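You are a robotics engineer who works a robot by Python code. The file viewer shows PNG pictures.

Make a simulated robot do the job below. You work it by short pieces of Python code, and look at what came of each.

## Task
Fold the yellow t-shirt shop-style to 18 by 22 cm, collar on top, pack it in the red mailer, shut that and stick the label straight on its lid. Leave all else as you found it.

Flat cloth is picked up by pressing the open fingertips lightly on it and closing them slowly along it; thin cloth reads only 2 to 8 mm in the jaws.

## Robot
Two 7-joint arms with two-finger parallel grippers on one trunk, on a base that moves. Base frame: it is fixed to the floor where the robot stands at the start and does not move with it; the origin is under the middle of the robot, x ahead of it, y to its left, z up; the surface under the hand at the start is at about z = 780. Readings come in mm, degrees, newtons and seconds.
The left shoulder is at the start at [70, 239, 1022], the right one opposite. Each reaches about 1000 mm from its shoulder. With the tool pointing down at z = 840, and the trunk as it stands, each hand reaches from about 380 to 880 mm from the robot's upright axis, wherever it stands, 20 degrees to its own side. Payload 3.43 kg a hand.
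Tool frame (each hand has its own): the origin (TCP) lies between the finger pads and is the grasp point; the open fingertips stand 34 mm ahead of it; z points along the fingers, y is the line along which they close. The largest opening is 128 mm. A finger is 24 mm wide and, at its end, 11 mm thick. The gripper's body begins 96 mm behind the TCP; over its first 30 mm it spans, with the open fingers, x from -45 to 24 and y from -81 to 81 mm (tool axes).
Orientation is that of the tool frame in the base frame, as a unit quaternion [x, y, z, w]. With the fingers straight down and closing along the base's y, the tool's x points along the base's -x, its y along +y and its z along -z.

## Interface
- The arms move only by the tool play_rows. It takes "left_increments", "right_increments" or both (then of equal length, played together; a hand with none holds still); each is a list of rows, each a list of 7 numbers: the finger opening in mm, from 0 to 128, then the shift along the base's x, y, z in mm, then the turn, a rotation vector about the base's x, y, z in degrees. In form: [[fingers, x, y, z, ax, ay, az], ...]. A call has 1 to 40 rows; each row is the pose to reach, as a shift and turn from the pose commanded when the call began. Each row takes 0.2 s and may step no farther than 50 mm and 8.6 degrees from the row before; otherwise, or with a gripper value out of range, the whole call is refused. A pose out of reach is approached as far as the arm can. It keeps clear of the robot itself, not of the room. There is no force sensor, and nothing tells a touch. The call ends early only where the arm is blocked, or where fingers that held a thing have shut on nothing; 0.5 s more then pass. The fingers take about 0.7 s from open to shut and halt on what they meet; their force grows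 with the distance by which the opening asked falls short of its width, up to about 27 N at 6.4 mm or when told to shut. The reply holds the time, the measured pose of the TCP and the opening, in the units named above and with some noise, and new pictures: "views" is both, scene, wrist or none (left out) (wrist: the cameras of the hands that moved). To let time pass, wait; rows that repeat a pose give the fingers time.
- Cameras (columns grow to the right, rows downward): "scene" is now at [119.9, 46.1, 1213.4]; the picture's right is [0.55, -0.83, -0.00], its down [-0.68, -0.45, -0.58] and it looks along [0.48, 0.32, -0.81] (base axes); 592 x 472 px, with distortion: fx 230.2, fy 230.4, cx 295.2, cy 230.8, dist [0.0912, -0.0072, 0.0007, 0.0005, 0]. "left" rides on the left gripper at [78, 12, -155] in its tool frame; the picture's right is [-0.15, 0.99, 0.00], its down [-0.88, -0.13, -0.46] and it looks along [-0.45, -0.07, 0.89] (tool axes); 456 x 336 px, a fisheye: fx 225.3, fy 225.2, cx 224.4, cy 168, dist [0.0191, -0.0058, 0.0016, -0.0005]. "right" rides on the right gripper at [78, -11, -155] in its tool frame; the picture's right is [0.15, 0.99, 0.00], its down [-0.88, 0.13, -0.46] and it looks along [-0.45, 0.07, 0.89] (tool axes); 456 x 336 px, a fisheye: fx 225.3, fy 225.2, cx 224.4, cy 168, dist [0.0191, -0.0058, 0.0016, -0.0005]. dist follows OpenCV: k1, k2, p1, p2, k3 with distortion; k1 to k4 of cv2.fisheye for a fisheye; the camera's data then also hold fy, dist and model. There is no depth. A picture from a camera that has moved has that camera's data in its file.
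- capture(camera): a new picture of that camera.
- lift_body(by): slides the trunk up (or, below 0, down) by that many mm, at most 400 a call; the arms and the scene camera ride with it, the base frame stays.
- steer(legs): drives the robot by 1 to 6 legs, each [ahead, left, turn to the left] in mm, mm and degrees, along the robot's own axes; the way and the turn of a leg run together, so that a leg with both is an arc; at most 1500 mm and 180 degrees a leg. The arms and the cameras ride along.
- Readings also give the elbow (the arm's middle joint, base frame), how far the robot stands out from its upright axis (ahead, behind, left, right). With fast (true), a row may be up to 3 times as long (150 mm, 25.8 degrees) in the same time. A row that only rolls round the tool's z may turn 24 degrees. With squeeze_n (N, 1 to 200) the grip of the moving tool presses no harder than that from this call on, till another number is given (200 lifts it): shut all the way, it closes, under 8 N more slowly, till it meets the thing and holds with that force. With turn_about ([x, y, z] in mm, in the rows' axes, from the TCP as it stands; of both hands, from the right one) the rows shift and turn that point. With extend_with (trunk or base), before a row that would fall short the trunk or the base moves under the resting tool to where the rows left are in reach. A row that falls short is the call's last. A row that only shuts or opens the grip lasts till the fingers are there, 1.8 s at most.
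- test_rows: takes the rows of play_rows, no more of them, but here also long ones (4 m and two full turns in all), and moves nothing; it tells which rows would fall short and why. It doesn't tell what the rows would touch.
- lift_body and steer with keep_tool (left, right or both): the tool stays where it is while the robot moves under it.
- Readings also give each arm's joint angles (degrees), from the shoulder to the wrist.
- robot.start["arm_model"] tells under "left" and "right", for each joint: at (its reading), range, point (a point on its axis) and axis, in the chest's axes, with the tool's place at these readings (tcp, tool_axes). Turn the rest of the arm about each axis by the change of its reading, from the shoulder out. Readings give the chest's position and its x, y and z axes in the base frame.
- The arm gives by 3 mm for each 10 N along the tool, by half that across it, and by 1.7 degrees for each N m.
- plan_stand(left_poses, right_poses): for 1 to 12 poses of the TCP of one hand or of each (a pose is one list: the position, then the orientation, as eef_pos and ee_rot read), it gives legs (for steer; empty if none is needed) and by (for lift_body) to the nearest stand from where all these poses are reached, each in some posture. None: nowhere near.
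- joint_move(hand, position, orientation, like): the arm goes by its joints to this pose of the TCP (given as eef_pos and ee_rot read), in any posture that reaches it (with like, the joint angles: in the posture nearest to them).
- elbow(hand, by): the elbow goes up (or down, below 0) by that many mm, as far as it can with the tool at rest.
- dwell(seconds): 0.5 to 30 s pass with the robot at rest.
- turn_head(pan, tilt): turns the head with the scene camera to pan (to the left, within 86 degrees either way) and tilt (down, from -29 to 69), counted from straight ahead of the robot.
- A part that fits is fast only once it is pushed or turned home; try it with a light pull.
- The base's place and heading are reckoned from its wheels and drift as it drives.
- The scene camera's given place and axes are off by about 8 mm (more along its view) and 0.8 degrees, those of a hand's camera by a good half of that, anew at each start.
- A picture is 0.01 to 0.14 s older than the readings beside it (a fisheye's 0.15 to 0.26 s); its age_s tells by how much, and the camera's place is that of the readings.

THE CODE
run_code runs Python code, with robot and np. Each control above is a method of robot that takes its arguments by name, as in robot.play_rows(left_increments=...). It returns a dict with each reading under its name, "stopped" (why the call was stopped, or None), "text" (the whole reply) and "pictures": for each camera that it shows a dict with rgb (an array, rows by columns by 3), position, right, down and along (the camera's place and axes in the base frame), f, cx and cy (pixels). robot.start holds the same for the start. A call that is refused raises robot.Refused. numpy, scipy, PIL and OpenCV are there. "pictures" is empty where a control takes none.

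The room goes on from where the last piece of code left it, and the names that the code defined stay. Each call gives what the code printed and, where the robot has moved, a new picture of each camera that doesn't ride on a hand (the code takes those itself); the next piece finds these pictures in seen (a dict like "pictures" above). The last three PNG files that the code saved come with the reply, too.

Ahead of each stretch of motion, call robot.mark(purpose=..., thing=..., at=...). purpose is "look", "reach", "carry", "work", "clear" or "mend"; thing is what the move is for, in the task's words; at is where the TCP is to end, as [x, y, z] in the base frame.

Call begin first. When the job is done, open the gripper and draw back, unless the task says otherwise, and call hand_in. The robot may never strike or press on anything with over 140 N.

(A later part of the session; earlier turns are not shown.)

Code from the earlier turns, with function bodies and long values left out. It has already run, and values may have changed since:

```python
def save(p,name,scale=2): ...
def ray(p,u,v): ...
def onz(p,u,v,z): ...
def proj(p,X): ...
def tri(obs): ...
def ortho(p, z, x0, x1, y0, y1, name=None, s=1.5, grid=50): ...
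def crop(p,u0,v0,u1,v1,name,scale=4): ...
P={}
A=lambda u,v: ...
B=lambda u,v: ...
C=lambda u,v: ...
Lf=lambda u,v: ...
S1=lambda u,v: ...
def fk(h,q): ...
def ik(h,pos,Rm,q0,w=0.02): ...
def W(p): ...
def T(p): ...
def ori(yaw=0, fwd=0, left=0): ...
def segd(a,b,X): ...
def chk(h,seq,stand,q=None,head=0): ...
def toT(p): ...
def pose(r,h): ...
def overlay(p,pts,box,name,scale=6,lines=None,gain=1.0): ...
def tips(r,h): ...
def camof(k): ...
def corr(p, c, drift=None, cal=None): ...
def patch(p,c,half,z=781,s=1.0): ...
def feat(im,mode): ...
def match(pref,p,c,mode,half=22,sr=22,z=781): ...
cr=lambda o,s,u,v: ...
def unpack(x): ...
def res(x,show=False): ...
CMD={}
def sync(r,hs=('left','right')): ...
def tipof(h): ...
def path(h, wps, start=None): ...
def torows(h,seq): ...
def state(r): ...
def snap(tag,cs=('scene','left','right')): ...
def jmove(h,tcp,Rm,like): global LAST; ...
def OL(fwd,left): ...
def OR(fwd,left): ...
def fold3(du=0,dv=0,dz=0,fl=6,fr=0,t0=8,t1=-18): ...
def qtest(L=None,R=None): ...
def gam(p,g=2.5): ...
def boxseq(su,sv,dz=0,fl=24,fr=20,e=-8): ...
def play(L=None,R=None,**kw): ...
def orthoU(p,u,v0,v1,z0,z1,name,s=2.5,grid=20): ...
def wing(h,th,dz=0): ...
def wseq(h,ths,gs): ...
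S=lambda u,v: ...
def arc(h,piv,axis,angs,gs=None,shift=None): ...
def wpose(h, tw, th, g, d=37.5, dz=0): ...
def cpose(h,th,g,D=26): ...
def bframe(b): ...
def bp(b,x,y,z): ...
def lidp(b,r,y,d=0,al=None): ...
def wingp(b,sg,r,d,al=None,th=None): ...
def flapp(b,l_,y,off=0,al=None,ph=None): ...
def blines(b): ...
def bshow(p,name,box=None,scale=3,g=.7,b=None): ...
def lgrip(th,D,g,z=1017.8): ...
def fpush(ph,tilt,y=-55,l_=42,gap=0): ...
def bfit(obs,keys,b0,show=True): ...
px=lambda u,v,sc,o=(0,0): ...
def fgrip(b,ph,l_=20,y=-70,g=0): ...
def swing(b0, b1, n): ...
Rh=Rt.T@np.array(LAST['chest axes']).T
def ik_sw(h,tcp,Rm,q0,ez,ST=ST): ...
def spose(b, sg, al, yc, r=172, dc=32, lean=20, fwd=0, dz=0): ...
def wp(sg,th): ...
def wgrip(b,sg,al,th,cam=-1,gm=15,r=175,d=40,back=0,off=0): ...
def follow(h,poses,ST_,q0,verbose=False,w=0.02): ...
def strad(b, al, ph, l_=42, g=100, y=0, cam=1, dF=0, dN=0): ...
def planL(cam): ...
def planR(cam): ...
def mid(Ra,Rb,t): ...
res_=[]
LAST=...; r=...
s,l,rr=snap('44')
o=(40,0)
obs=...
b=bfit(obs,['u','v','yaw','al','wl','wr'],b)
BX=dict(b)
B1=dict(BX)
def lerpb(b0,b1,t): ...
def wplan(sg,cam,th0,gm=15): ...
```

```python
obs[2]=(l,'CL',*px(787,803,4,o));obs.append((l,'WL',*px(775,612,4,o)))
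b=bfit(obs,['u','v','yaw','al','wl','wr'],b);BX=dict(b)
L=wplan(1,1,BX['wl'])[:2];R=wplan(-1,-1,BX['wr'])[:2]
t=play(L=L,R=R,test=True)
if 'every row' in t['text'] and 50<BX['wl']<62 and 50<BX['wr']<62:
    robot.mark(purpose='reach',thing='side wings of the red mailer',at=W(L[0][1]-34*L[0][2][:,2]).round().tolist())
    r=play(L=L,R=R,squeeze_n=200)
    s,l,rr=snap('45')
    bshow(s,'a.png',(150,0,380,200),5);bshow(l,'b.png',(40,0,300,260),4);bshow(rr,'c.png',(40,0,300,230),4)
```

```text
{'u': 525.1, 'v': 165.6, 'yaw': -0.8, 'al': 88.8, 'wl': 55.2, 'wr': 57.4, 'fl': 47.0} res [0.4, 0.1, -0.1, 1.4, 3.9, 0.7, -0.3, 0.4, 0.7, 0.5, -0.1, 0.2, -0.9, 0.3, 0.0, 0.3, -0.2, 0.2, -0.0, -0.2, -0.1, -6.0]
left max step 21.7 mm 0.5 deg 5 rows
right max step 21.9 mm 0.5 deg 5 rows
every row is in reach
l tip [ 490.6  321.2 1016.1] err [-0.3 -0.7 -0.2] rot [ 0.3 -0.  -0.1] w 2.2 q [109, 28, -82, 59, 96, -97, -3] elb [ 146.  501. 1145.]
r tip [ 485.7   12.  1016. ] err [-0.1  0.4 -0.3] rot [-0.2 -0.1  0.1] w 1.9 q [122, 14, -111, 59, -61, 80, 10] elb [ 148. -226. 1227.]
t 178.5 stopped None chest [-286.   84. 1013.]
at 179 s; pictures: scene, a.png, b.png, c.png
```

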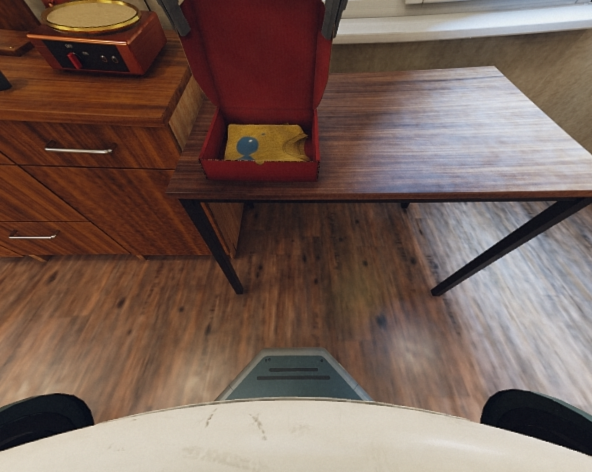

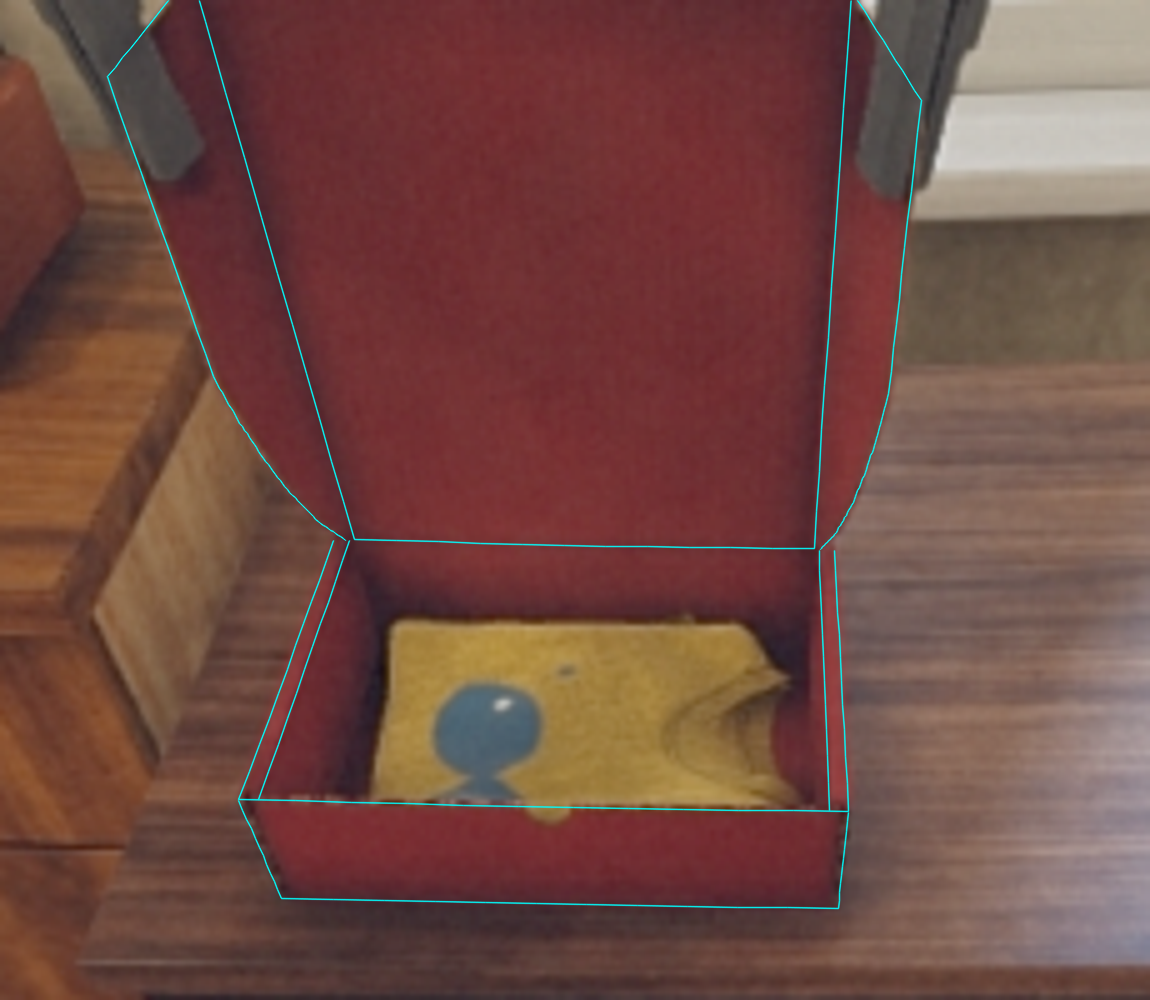

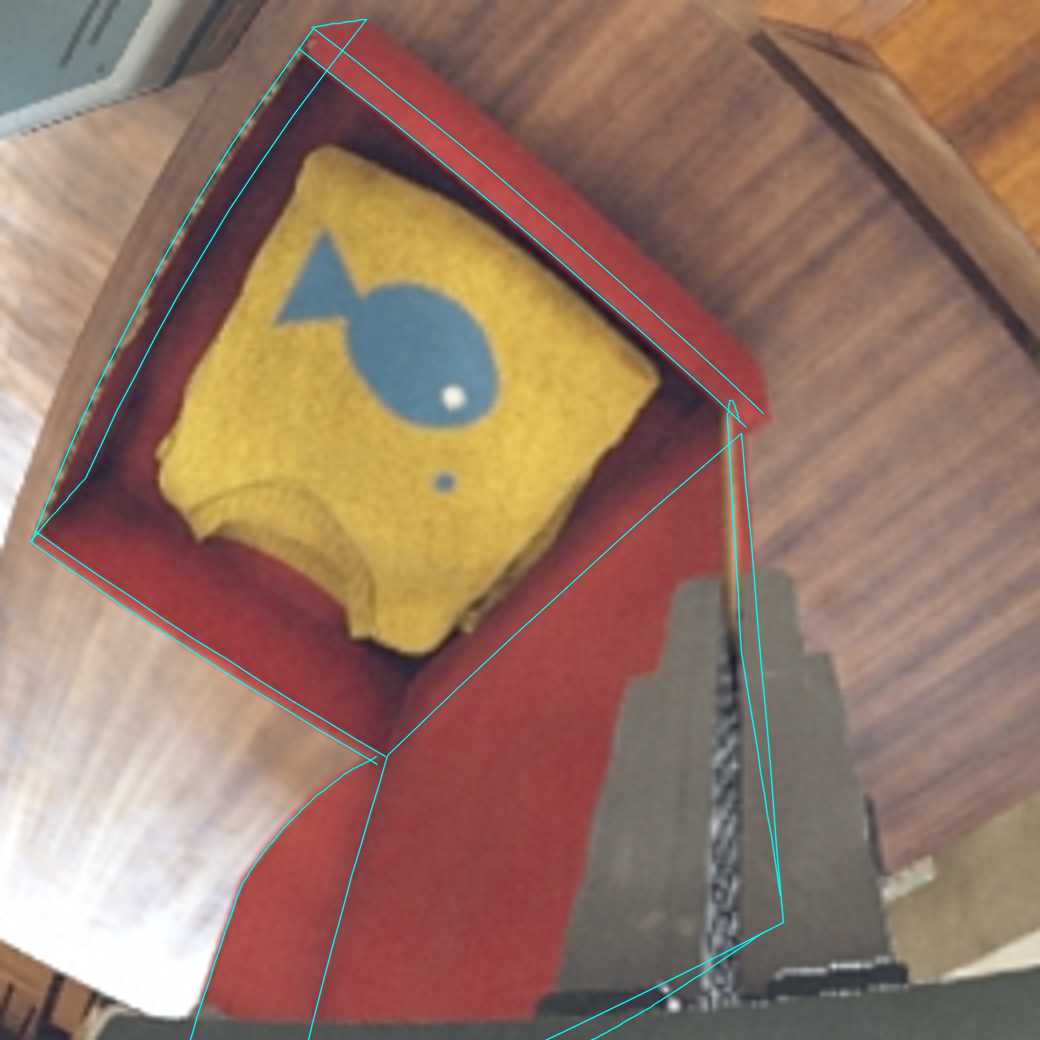

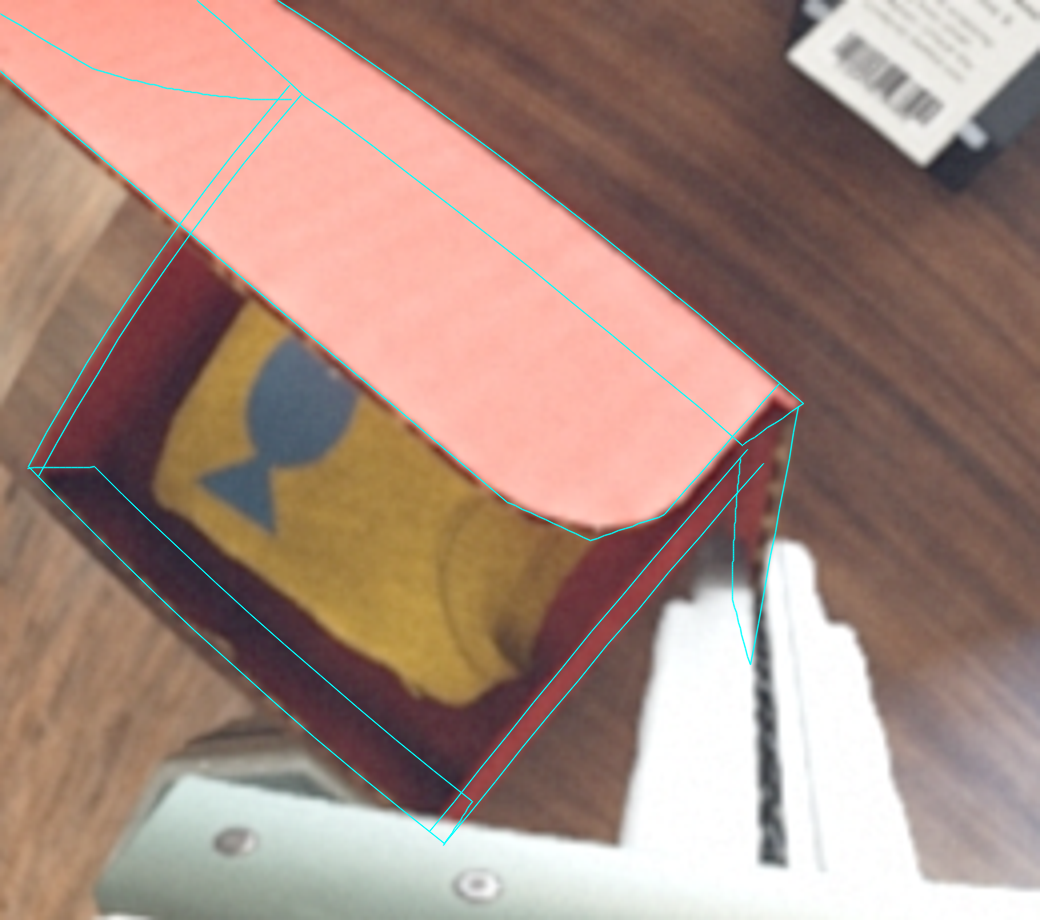

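```python
def wfold(sg,cam,th0):
    w=[]
    for i in range(1,9):
        t=i/8;w+=[(1,*wgrip(lerpb(BX,B1,t),sg,BX['al']+(74-BX['al'])*t*t,th0+(98-th0)*t,cam),0)]
    w+=[(1,*wgrip(B1,sg,a,98,cam),0) for a in (68,62,56,50)]
    return w
L=wfold(1,1,BX['wl']);R=wfold(-1,-1,BX['wr'])
t=play(L=L,R=R,test=True)
if 'every row' in t['text']:
    robot.mark(purpose='work',thing='lid and side wings of the red mailer',at=W(L[-1][1]-34*L[-1][2][:,2]).round().tolist())
    r=play(L=L,R=R)
    BX=dict(B1);BX.update(al=50,wl=98,wr=98)
    s,l,rr=snap('46')
    bshow(s,'a.png',(150,0,380,200),5);bshow(l,'b.png',(40,0,340,260),4);bshow(rr,'c.png',(40,0,340,230),4)
```

```text
left max step 22.3 mm 6.5 deg 12 rows
right max step 22.3 mm 6.1 deg 12 rows
every row is in reach
l tip [407.4 292.6 951. ] err [-0.3  0.2  0.4] rot [ 0.  -0.2 -0.1] w 1.9 q [105, 45, -92, 125, 49, -84, 91] elb [  89.  608. 1094.]
r tip [407.2  38.5 951. ] err [-0.4  0.9  0.4] rot [-0.3 -0.4  0.3] w 1.9 q [134, 13, -128, 118, -121, 64, 124] elb [ 101. -225. 1291.]
t 181.6 stopped None chest [-287.   84. 1012.]
at 182 s; pictures: scene, a.png, b.png, c.png
```

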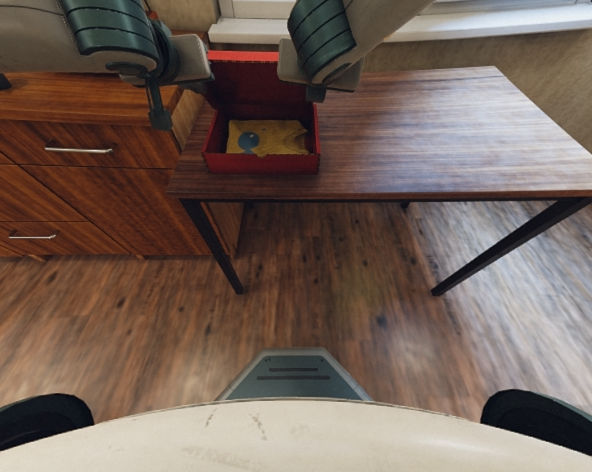

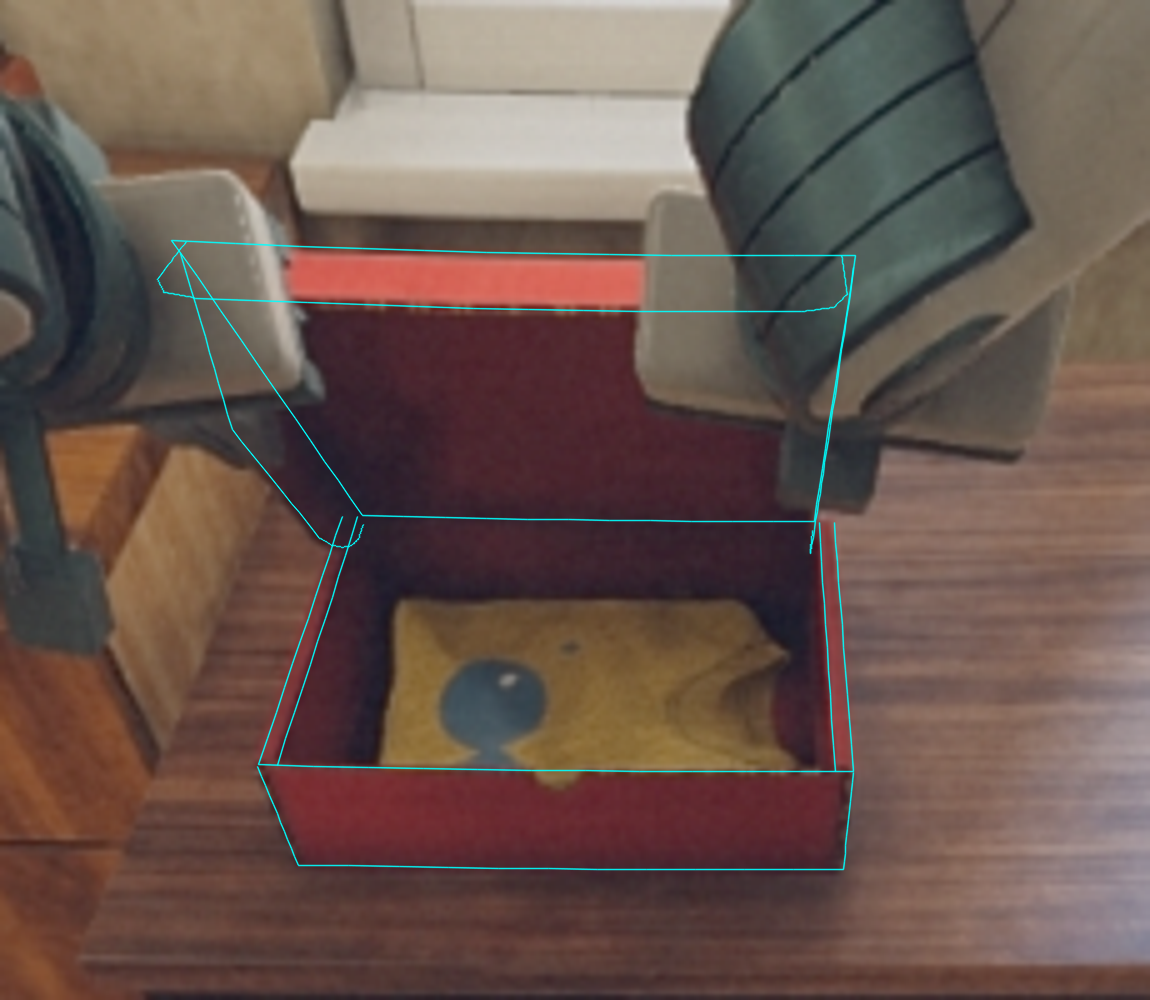

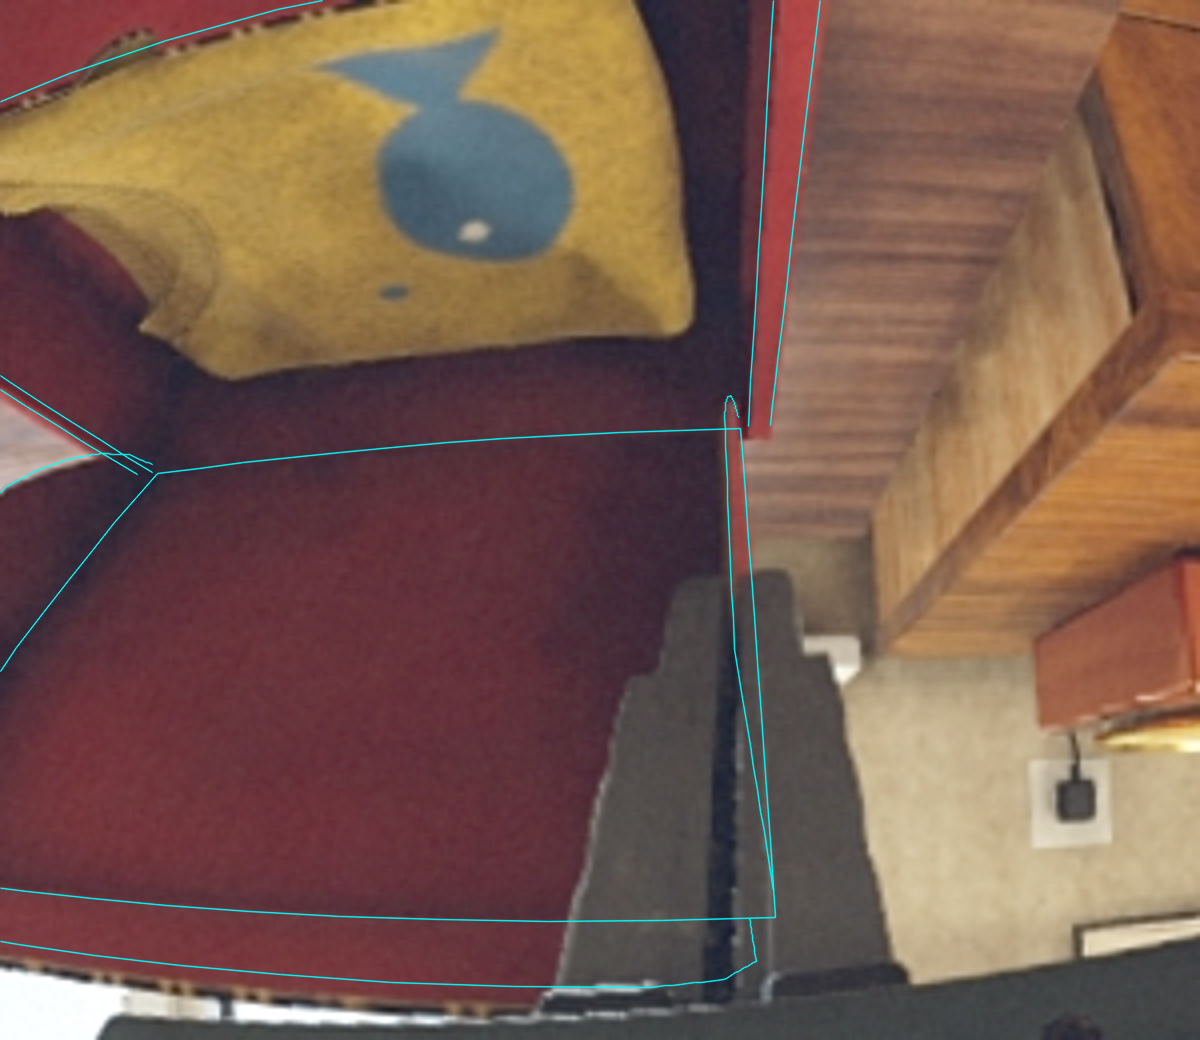

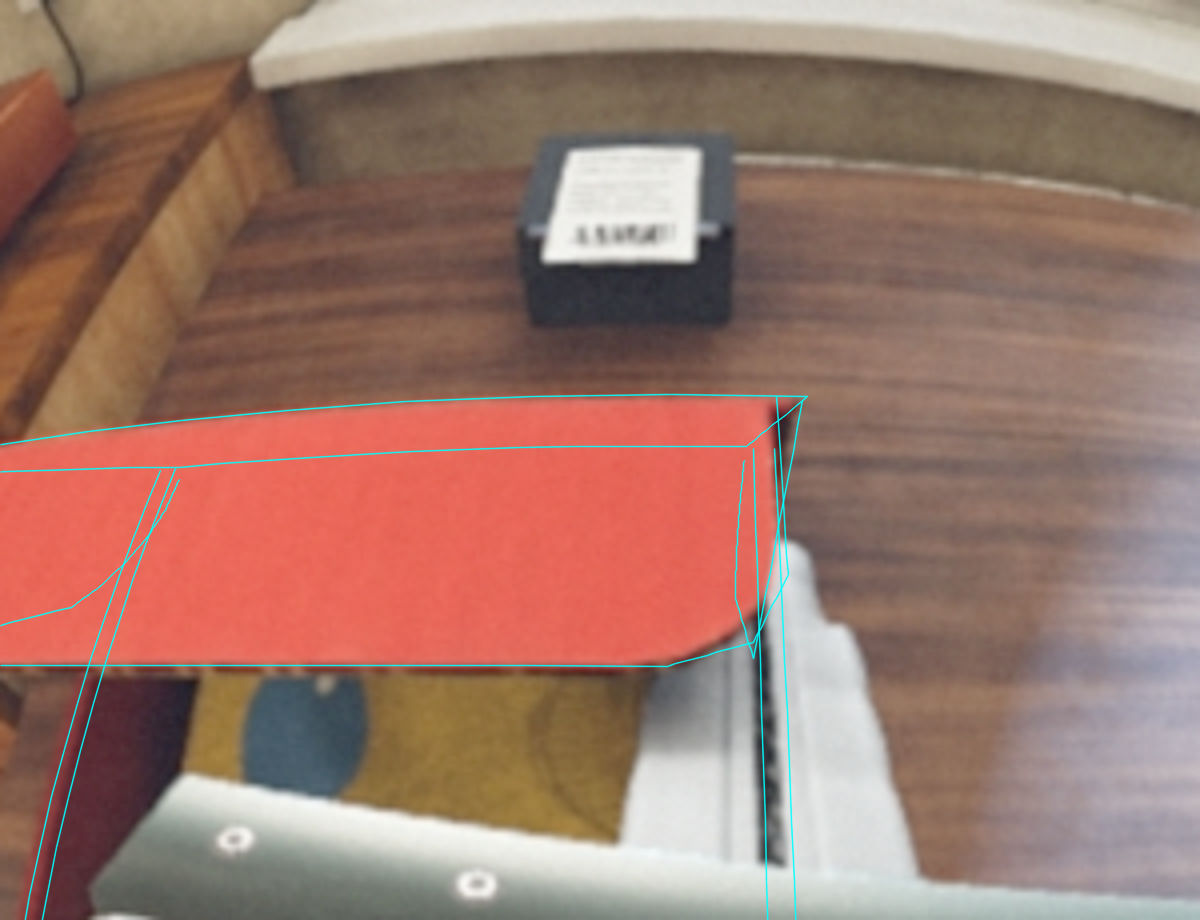

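```python
As=(44,38,32,27,23)
L=[(1,*wgrip(B1,1,a,98,1),0) for a in As];R=[(1,*wgrip(B1,-1,a,98,-1),0) for a in As]
t=play(L=L,R=R,test=True)
if 'every row' in t['text']:
    robot.mark(purpose='work',thing='lid and side wings of the red mailer',at=W(L[-1][1]-34*L[-1][2][:,2]).round().tolist())
    r=play(L=L,R=R)
    BX.update(al=23)
    s,l,rr=snap('47')
    bshow(s,'a.png',(170,60,350,200),6);bshow(l,'b.png',(0,0,340,260),4);bshow(rr,'c.png',(0,0,340,230),4)
```

```text
left max step 22.3 mm 6.0 deg 5 rows
right max step 22.3 mm 6.0 deg 5 rows
every row is in reach
l tip [373.  292.7 873.8] err [-0.9  0.3 -0.1] rot [ 0.3 -0.2  0. ] w 1.9 q [86, 46, -105, 139, -7, -94, 108] elb [ 92. 613. 978.]
r tip [373.1  38.9 873.4] err [-0.8  1.3 -0.5] rot [-0.3 -0.2  0.1] w 1.9 q [114, 5, -135, 130, -159, 104, 150] elb [ 184. -166. 1162.]
t 183.4 stopped None chest [-287.   84. 1012.]
at 183 s; pictures: scene, a.png, b.png, c.png
```

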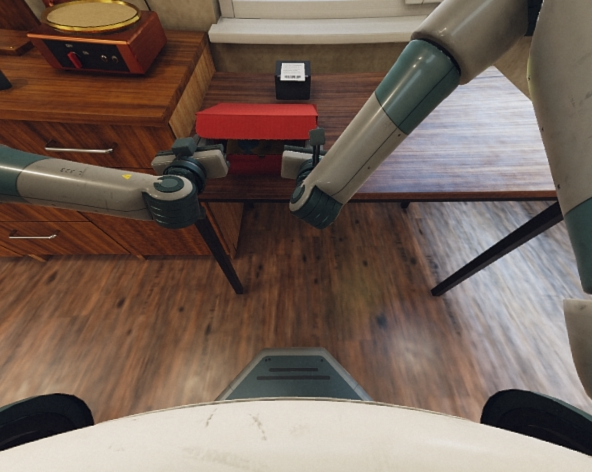

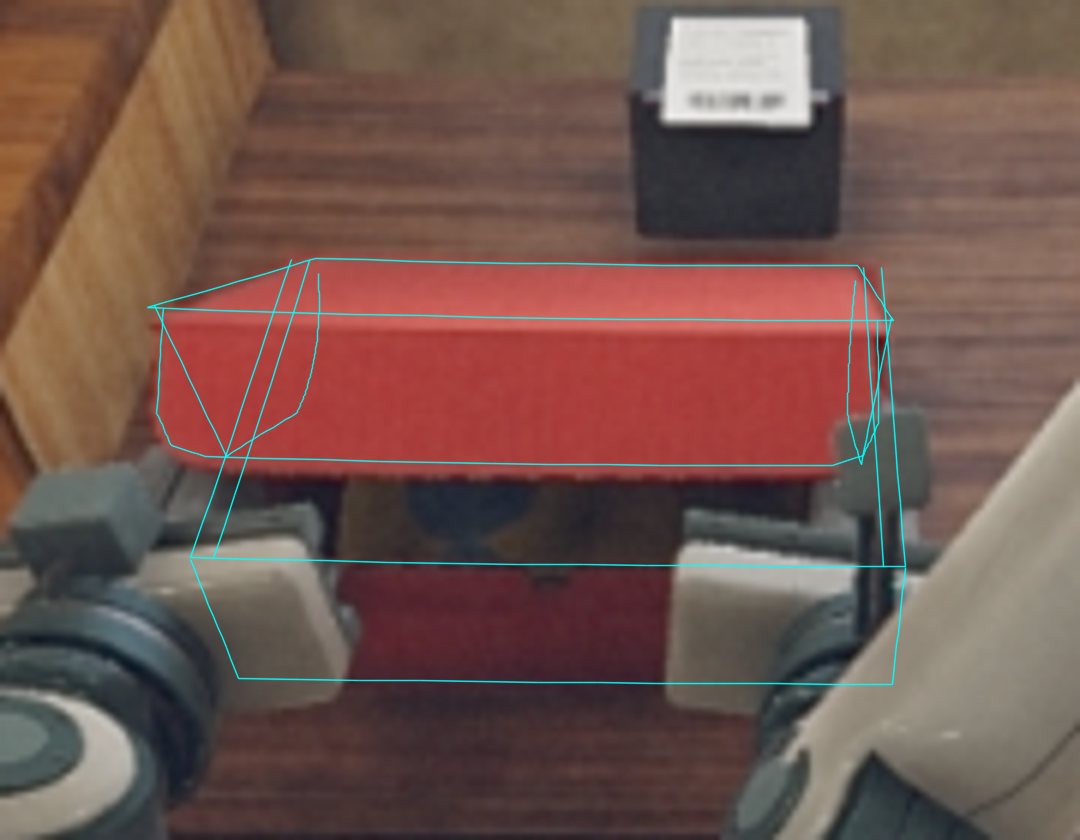

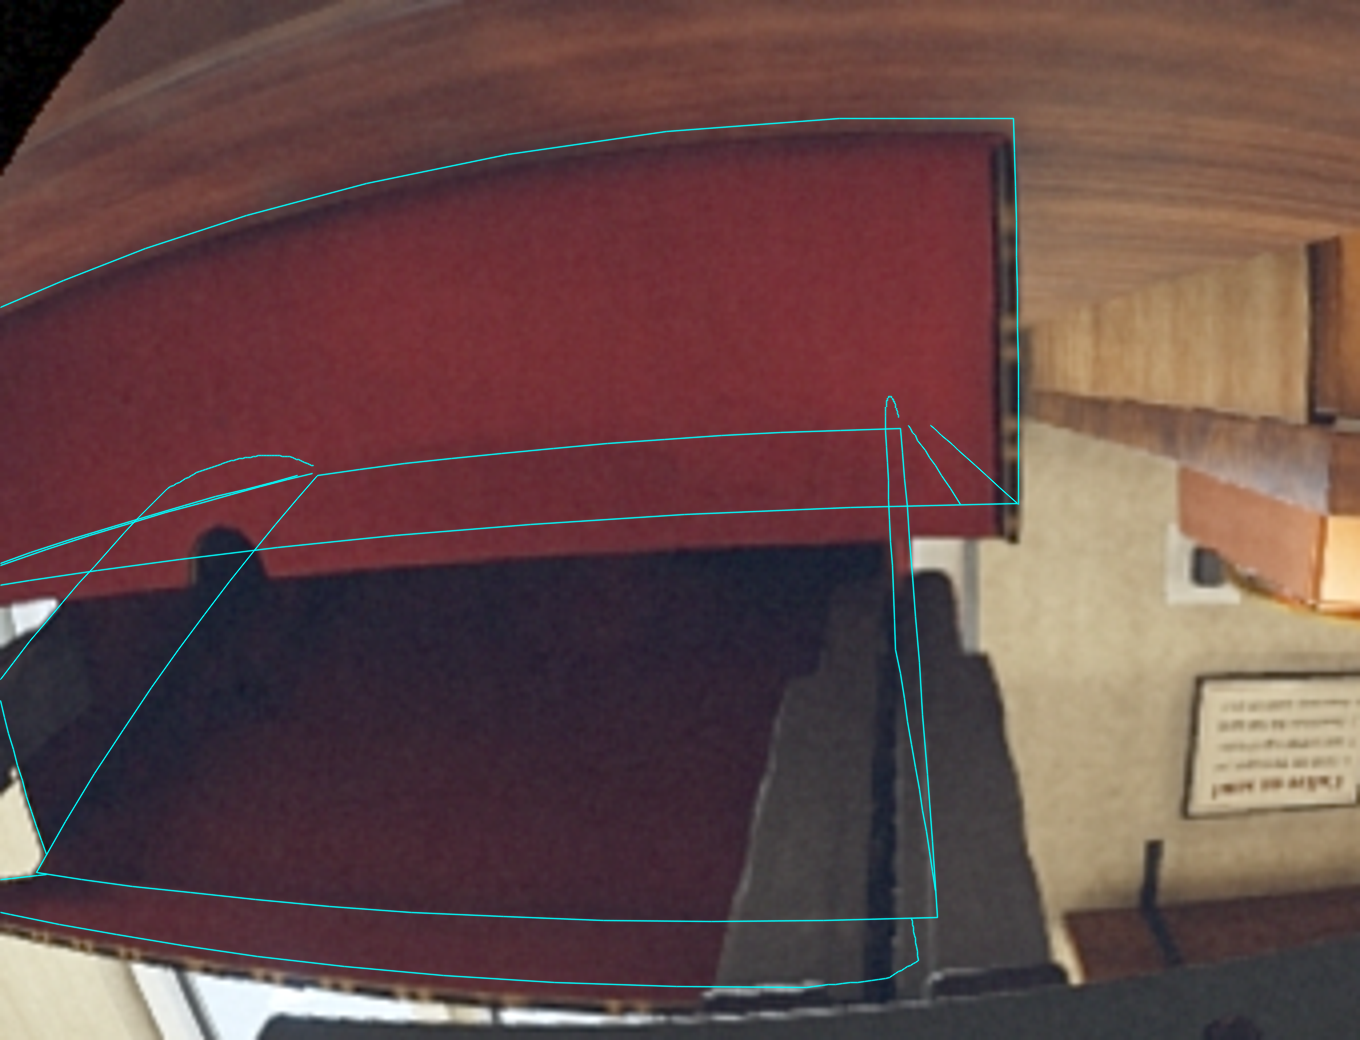

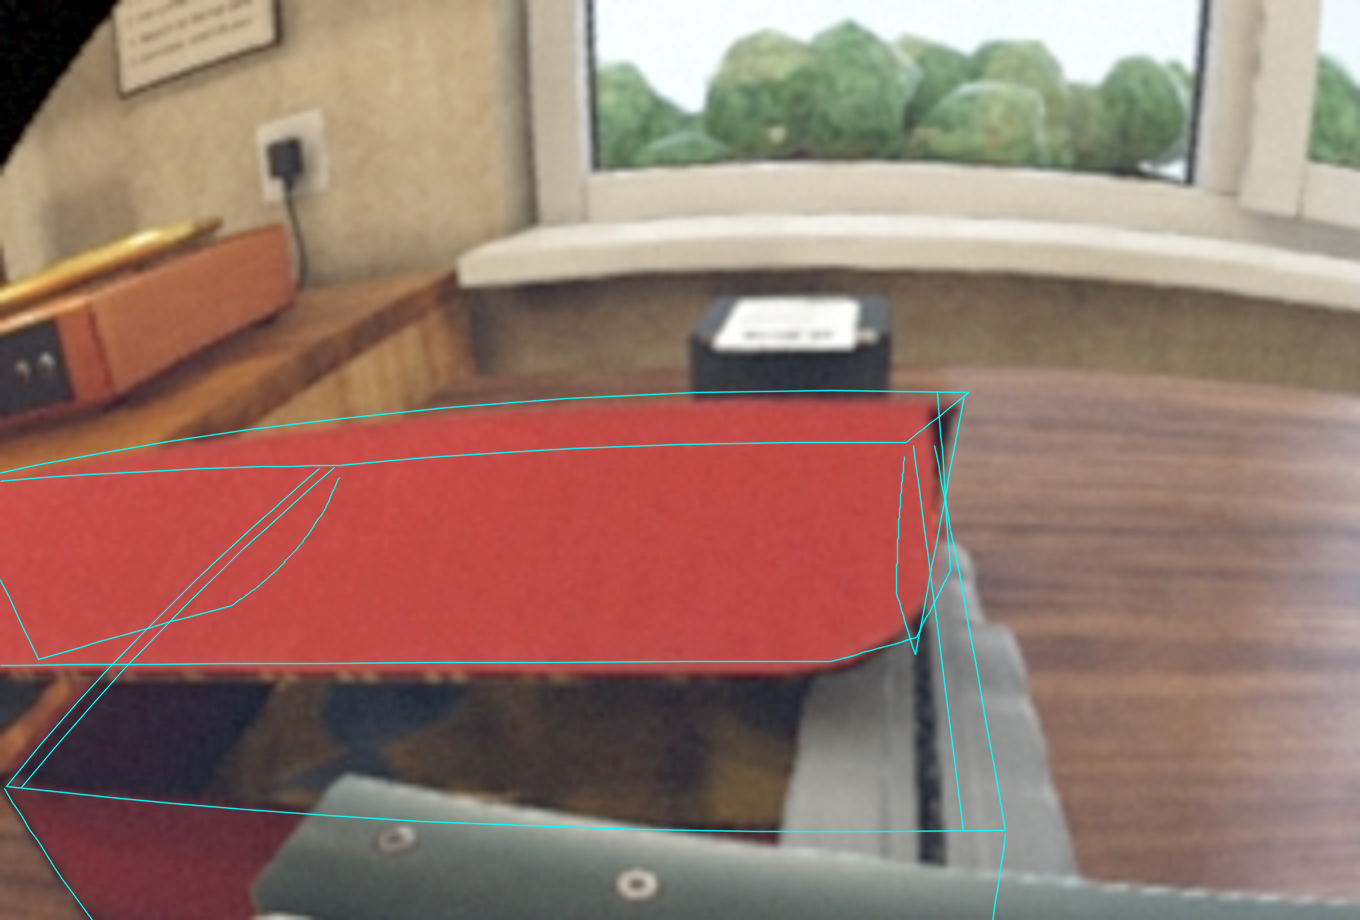

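```python
crop(gam(l,.6),180,10,300,170,'a.png',7)
crop(gam(s,.7),185,95,335,185,'b.png',8)
crop(gam(rr,.7),170,80,290,230,'c.png',7)
print(l['position'],rr['position'],s['position'])
```

```text
[184.08717614 288.07054341 820.68150912] [189.25899782  50.76041916 978.13131847] [-155.1730141    79.83876384 1204.88908217]
at 183 s; pictures: a.png, b.png, c.png
```

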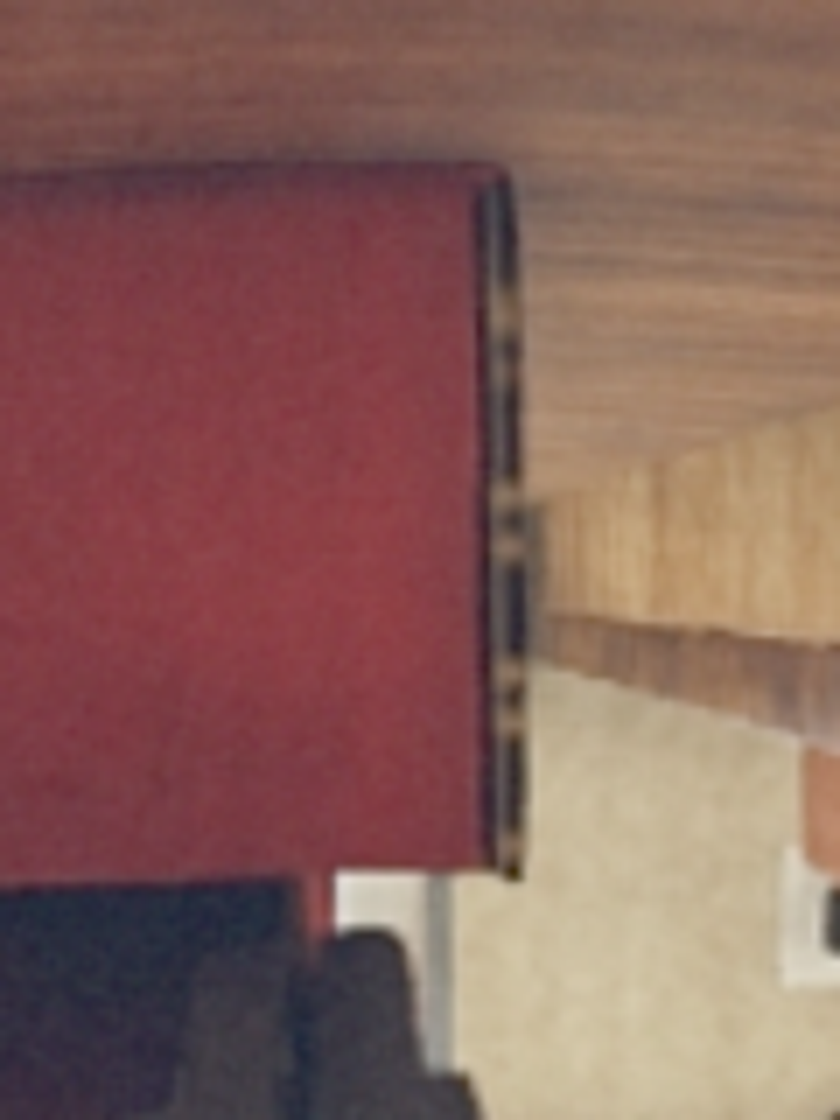

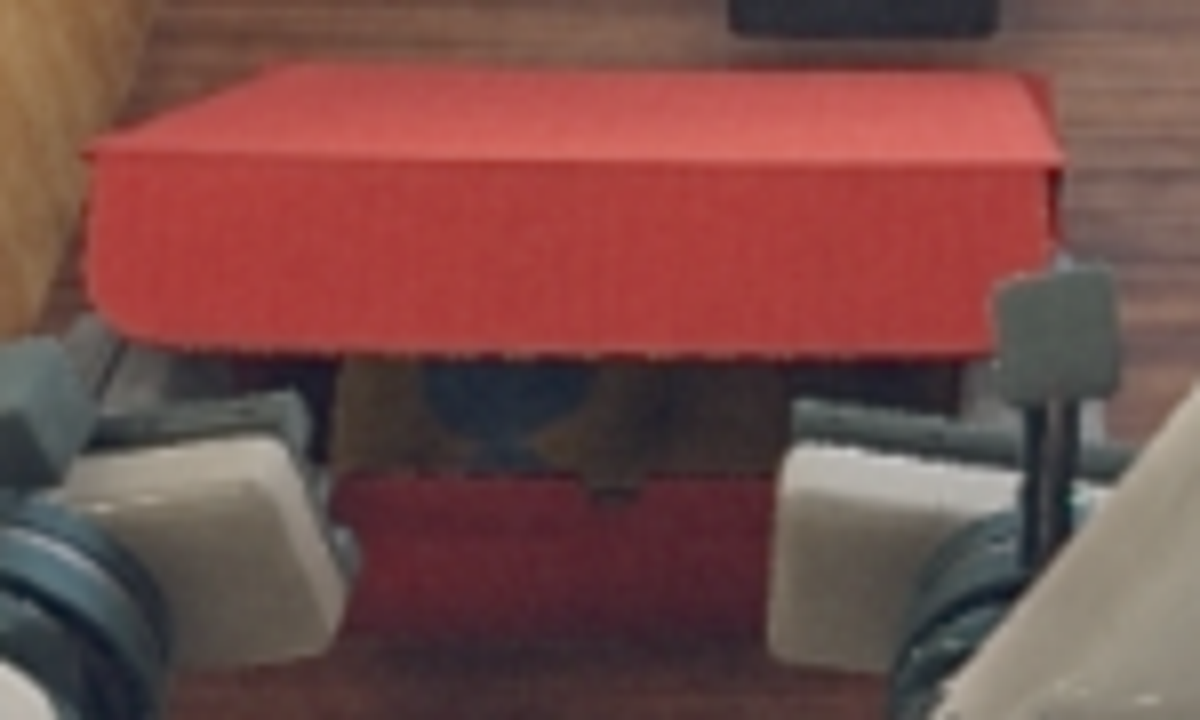

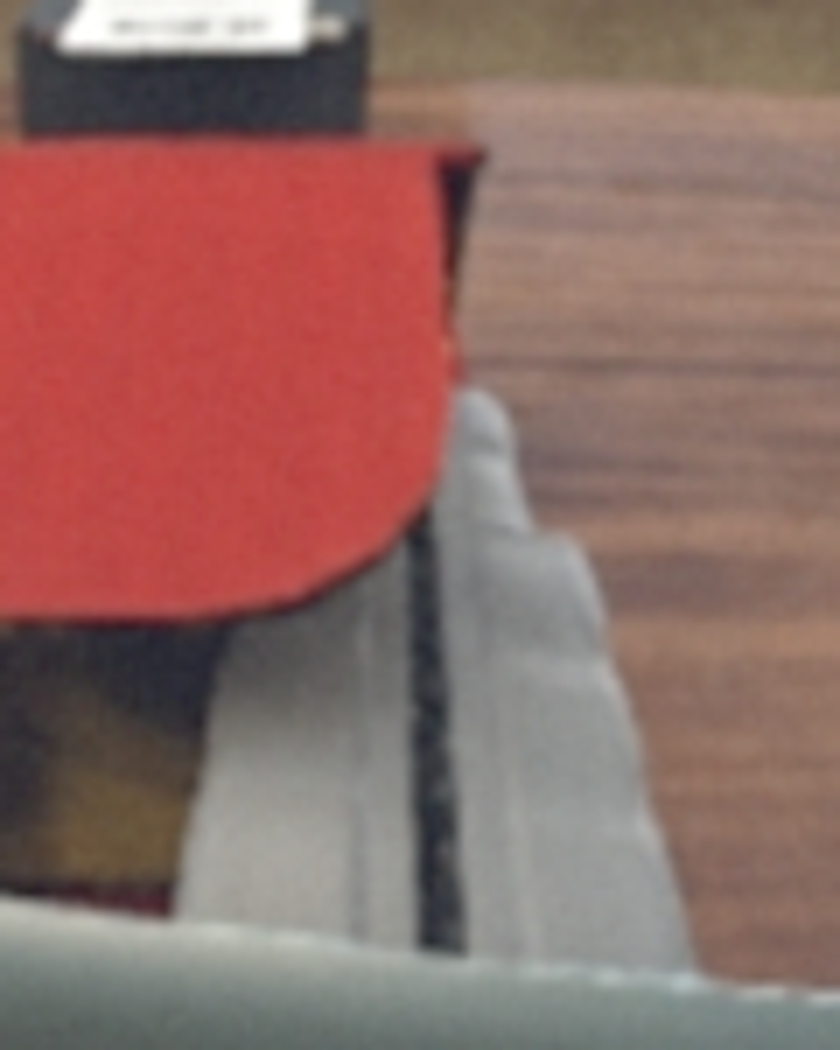

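```python
def edge_uz(obs):
    A_=[];b_=[]
    for p,u,v in obs:
        X=onz(p,u,v,p['position'][2]+1.0) ; d=ray(p,u,v); d=np.ravel(d)[-3:]
        n=np.array([-d[2],d[0]]);n/=np.linalg.norm(n);w=1/np.sqrt(1+ (np.linalg.norm(p['position'][[0,2]]-[330,860])/230)**2)
        A_.append(n*w);b_.append(w*n@p['position'][[0,2]])
    x=np.linalg.lstsq(np.array(A_),np.array(b_),rcond=None)[0]
    return x.round(1),(np.array(A_)@x-b_).round(1)
S8=lambda u,v:(s,*px(u,v,8,(185,95)));L7=lambda u,v:(l,*px(u,v,7,(180,10)));R7=lambda u,v:(rr,*px(u,v,7,(170,80)));L4=lambda u,v:(l,*px(u,v,4,(0,0)));R4=lambda u,v:(rr,*px(u,v,4,(0,0)))
print('front top',edge_uz([S8(500,477),L4(600,550),L4(300,575),R7(100,888)]))
print('front bottom',edge_uz([S8(550,628),L4(600,150),L4(300,212)]))
print('crease',edge_uz([S8(600,160),S8(1000,165),R7(300,145),R4(500,408)]))
print('flap tip',edge_uz([S8(600,357),R7(100,622),R4(400,678),L4(600,1002),L4(250,975)]))
print('CR',tri([S8(1063,165),R7(483,153)]))
print('model crease',lidp(BX,225,0),'tip',flapp(BX,56,0),'front',bp(BX,-226,0,841))
print('wall h by left alone at u=323:',[ (lambda d:(l['position']+d*(323-l['position'][0])/d[0]).round(1))(np.ravel(ray(*o_))[-3:]) for o_ in (L7(520,872),L7(510,165),L4(230,580))])
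```

```text
front top (array([320.5, 845.4]), array([ 1. ,  0.1, -0.2, -0.4]))
front bottom (array([321.2, 782.6]), array([-0. ,  0.1, -0.1]))
crease (array([330.9, 932.3]), array([-0.1,  0.1,  0.5, -0.5]))
flap tip (array([287.7, 907.5]), array([ 0.8, -0.3, -0. ,  0.3, -0.3]))
CR (array([335.1,  34.7, 929.7]), [0.3, 0.3])
model crease [343.38640797 165.         929.91450391] tip [292.22786235 165.         907.1372519 ] front [324.5 165.  841. ]
wall h by left alone at u=323: [array([323. , 309.8, 846.3]), array([323. , 309.5, 782.8]), array([323. , 166.1, 845.8])]
at 183 s; pictures: none, as the robot has not moved
```

```python
ZH=845
BX.update(u=547.5,v=165.3,al=22.0,fl=45.5,wl=90,wr=90)
print(lidp(BX,225,0),flapp(BX,56,0))
ST=T(LAST['chest position'])
YS=-28
for cam in(1,-1): print(cam,strad(BX,22,45.5,y=YS,cam=cam)[0].round(1),strad(BX,22,45.5,y=YS,cam=cam)[1].round(2).tolist())
print('left backstop')
for du in(0,90):
  for fw in(0,10,18):
    Rb=ori(0,fw,0)
    tipb=np.array([549+12/np.cos(np.radians(fw))+27*np.tan(np.radians(fw)),190,818])
    seq=[((338,294,878),CMD['left'][1]),((305,335,895),ori(0,70,0)),((340,330,980),ori(0,50,0)),((480,260,980),ori(0,25,0)),((575,190,890),Rb),(tipb,Rb)]
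    w_,m_,q=follow('left',seq,ST+[du,0,0],LAST['left_joint angles']);pts=fk('left',q)[2]@Rh.T+ST+[du,0,0]
    print(du,fw,'e%.0f'%w_,q.round(0),'sh',pts[1].round(0),'elb',pts[3].round(0),'wr',pts[5].round(0))
```

```text
[338.88363272 165.3        929.28648352] [287.52826856 165.3        906.95653566]
1 [349.7 137.3 909.9] [[0.0, 1.0, -0.08], [1.0, 0.0, 0.0], [0.0, -0.08, -1.0]]
-1 [349.7 137.3 909.9] [[-0.0, -1.0, -0.08], [-1.0, 0.0, 0.0], [-0.0, 0.08, -1.0]]
left backstop
0 0 e51 [ 96.  -6. -90.  10.  91. -92.  15.] sh [-222.  322. 1012.] elb [ 199.  251. 1054.] wr [ 531.  195. 1086.]
0 10 e51 [ 95.   2. -87.  30.  85. -87.  27.] sh [-222.  322. 1012.] elb [ 206.  312. 1050.] wr [ 519.  190. 1084.]
0 18 e51 [ 95.  10. -89.  49.  81. -80.  39.] sh [-222.  322. 1012.] elb [ 203.  372. 1048.] wr [ 487.  190. 1075.]
90 0 e134 [  86.  -20.   43.   30.  -48. -112.   -2.] sh [-132.  322. 1012.] elb [ 280.  200. 1007.] wr [ 608.  188. 1087.]
90 10 e134 [  72.  -20.   17.   55.  -27. -112.   -3.] sh [-132.  322. 1012.] elb [264. 188. 913.] wr [ 563.  188. 1071.]
90 18 e134 [  60.  -20.    8.   77.  -22. -112.   -3.] sh [-132.  322. 1012.] elb [235. 183. 838.] wr [ 494.  188. 1055.]
at 183 s; pictures: none, as the robot has not moved
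```

```python
YS=-20
ps,Rs=strad(BX,22,45.5,y=YS,cam=1)
R0r=CMD['right'][1];t0=tipof('right')
R=[(1,None,None,22),(2,t0-36*R0r[:,2],mid(R0r,Rs,.03),22),(3,(312,-12,893),mid(R0r,Rs,.2),22),(4,(315,-15,965),mid(R0r,Rs,.46),40),(5,(343,90,975),mid(R0r,Rs,.79),100),(4,ps+[0,0,14],Rs,100)]
t=play(R=R,test=True)
sq=path('right',R)
# clearance of the fingers from flap, wing and lid along the way
def fpts(tcp,Rm,g):
    o=[]
    for sg in(1,-1):
        for z,th in((34,11),(15,11),(12,17),(-20,20),(-60,23),(-96,25)):
            for x in(-12,0,12):
                for y in(0,th): o.append(tcp+Rm@[x,sg*(g/2+y),z])
    return np.array(o)
def cloud(b):
    c=[lidp(b,r_,y) for r_ in np.arange(0,226,5) for y in np.arange(-133,134,7)]
    c+=[flapp(b,l_,y) for l_ in np.arange(0,57,4) for y in np.arange(-127.5,128,5)]
    c+=[wingp(b,sg,r_,d) for sg in(1,-1) for r_ in np.arange(100,200,5) for d in np.arange(0,54,4)]
    c+=[bp(b,x,y,845) for x in np.arange(-226,0,5) for y in(-145,-136,136,145)]+[bp(b,-226,y,845) for y in np.arange(-145,146,5)]
    return np.array(c)
from scipy.spatial import cKDTree
tr=cKDTree(cloud(BX))
print([round(float(tr.query(fpts(*x))[0].min()),1) for x in sq])
```

```text
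right max step 30.4 mm 8.2 deg 19 rows
right hand would fall short: row 5, 6, 7, 8 (row 5: joint 4 at its end (1 is at the shoulder); short by 7.0 mm and 1.0 degrees; another posture of the arm reaches the last pose; with extend_with the robot looks for a place from which the rows are in reach)
[4.2, 5.0, 4.0, 12.4, 11.7, 24.9, 25.4, 30.9, 43.2, 52.5, 50.2, 45.8, 46.1, 48.6, 52.0, 49.9, 41.4, 28.8, 14.1]
at 183 s; pictures: scene
```

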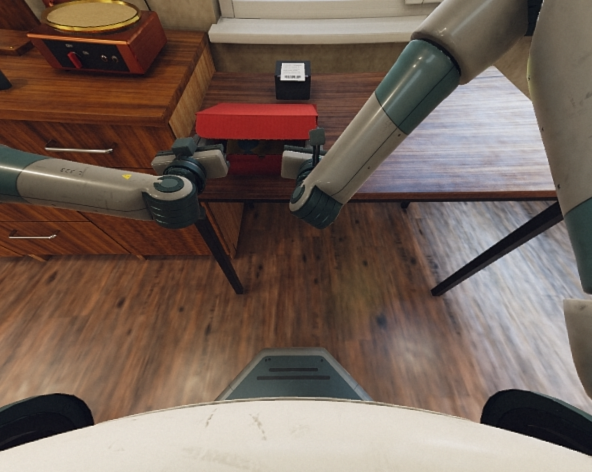

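```python
R=[(1,None,None,22),(2,t0-39*R0r[:,2],R0r,22),(3,(333,-12,886),mid(R0r,Rs,.14),22),(4,(362,-15,962),mid(R0r,Rs,.42),40),(5,(358,90,975),mid(R0r,Rs,.76),100),(4,ps+[0,0,14],Rs,100)]
t=play(R=R,test=True)
sq=path('right',R);cl=[round(float(tr.query(fpts(*x))[0].min()),1) for x in sq];print(cl)
if 'every row' in t['text'] and min(cl)>3:
    robot.mark(purpose='reach',thing='lid and tuck flap of the red mailer',at=W(ps-34*Rs[:,2]).round().tolist())
    r=play(R=R)
    s,l,rr=snap('48')
    bshow(s,'a.png',(170,40,350,200),6);bshow(l,'b.png',(0,0,340,260),3);bshow(rr,'c.png',(80,0,400,260),4)
```

```text
right max step 30.2 mm 8.7 deg 19 rows
every row is in reach
[4.2, 5.0, 5.2, 5.0, 11.0, 26.7, 24.2, 18.8, 26.6, 33.3, 29.3, 28.2, 33.0, 38.7, 44.4, 44.2, 37.9, 27.2, 14.1]
Traceback (most recent call last):
  File "code88", line 6, in <module>
    r=play(R=R)
  File "code35", line 5, in play
    r=_play(L=L,R=R,**kw)
  File "code13", line 39, in play
    r=robot.play_rows(**a,views='none',**kw)
Refused: row 7 steps farther than a row can; nothing moved
at 183 s; pictures: scene
```

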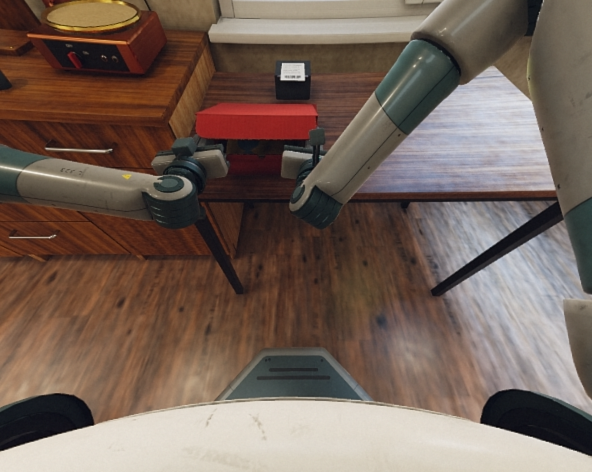

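```python
R=[(1,None,None,22),(2,t0-39*R0r[:,2],R0r,22),(3,(333,-12,886),mid(R0r,Rs,.15),22),(4,(362,-15,962),mid(R0r,Rs,.42),40),(5,(358,90,975),mid(R0r,Rs,.755),100),(4,ps+[0,0,14],Rs,100)]
t=play(R=R,test=True)
sq=path('right',R);cl=[round(float(tr.query(fpts(*x))[0].min()),1) for x in sq];print(cl)
if 'every row' in t['text'] and min(cl)>3:
    robot.mark(purpose='reach',thing='lid and tuck flap of the red mailer',at=W(ps-34*Rs[:,2]).round().tolist())
    r=play(R=R)
    s,l,rr=snap('48')
    bshow(s,'a.png',(170,40,350,200),6);bshow(l,'b.png',(0,0,340,260),3);bshow(rr,'c.png',(80,0,400,260),4)
```

```text
right max step 30.1 mm 8.4 deg 19 rows
every row is in reach
[4.2, 5.0, 5.2, 5.0, 11.3, 27.2, 24.3, 18.8, 26.6, 33.3, 29.2, 28.1, 32.9, 38.6, 44.1, 44.0, 37.8, 27.2, 14.1]
l tip [373.2 293.1 873.6] err [-0.8  0.6 -0.3] rot [ 0.1 -0.2  0.2] w 1.9 q [86, 46, -105, 139, -7, -95, 108] elb [ 93. 613. 978.]
r tip [349.5 146.3 923. ] err [-0.2  1.  -0.9] rot [-0.1 -0.1  0. ] w 100.1 q [117, 1, -109, 66, -54, 88, -31] elb [ 167. -130. 1200.]
t 188.5 stopped None chest [-286.   85. 1011.]
at 189 s; pictures: scene, a.png, b.png, c.png
```

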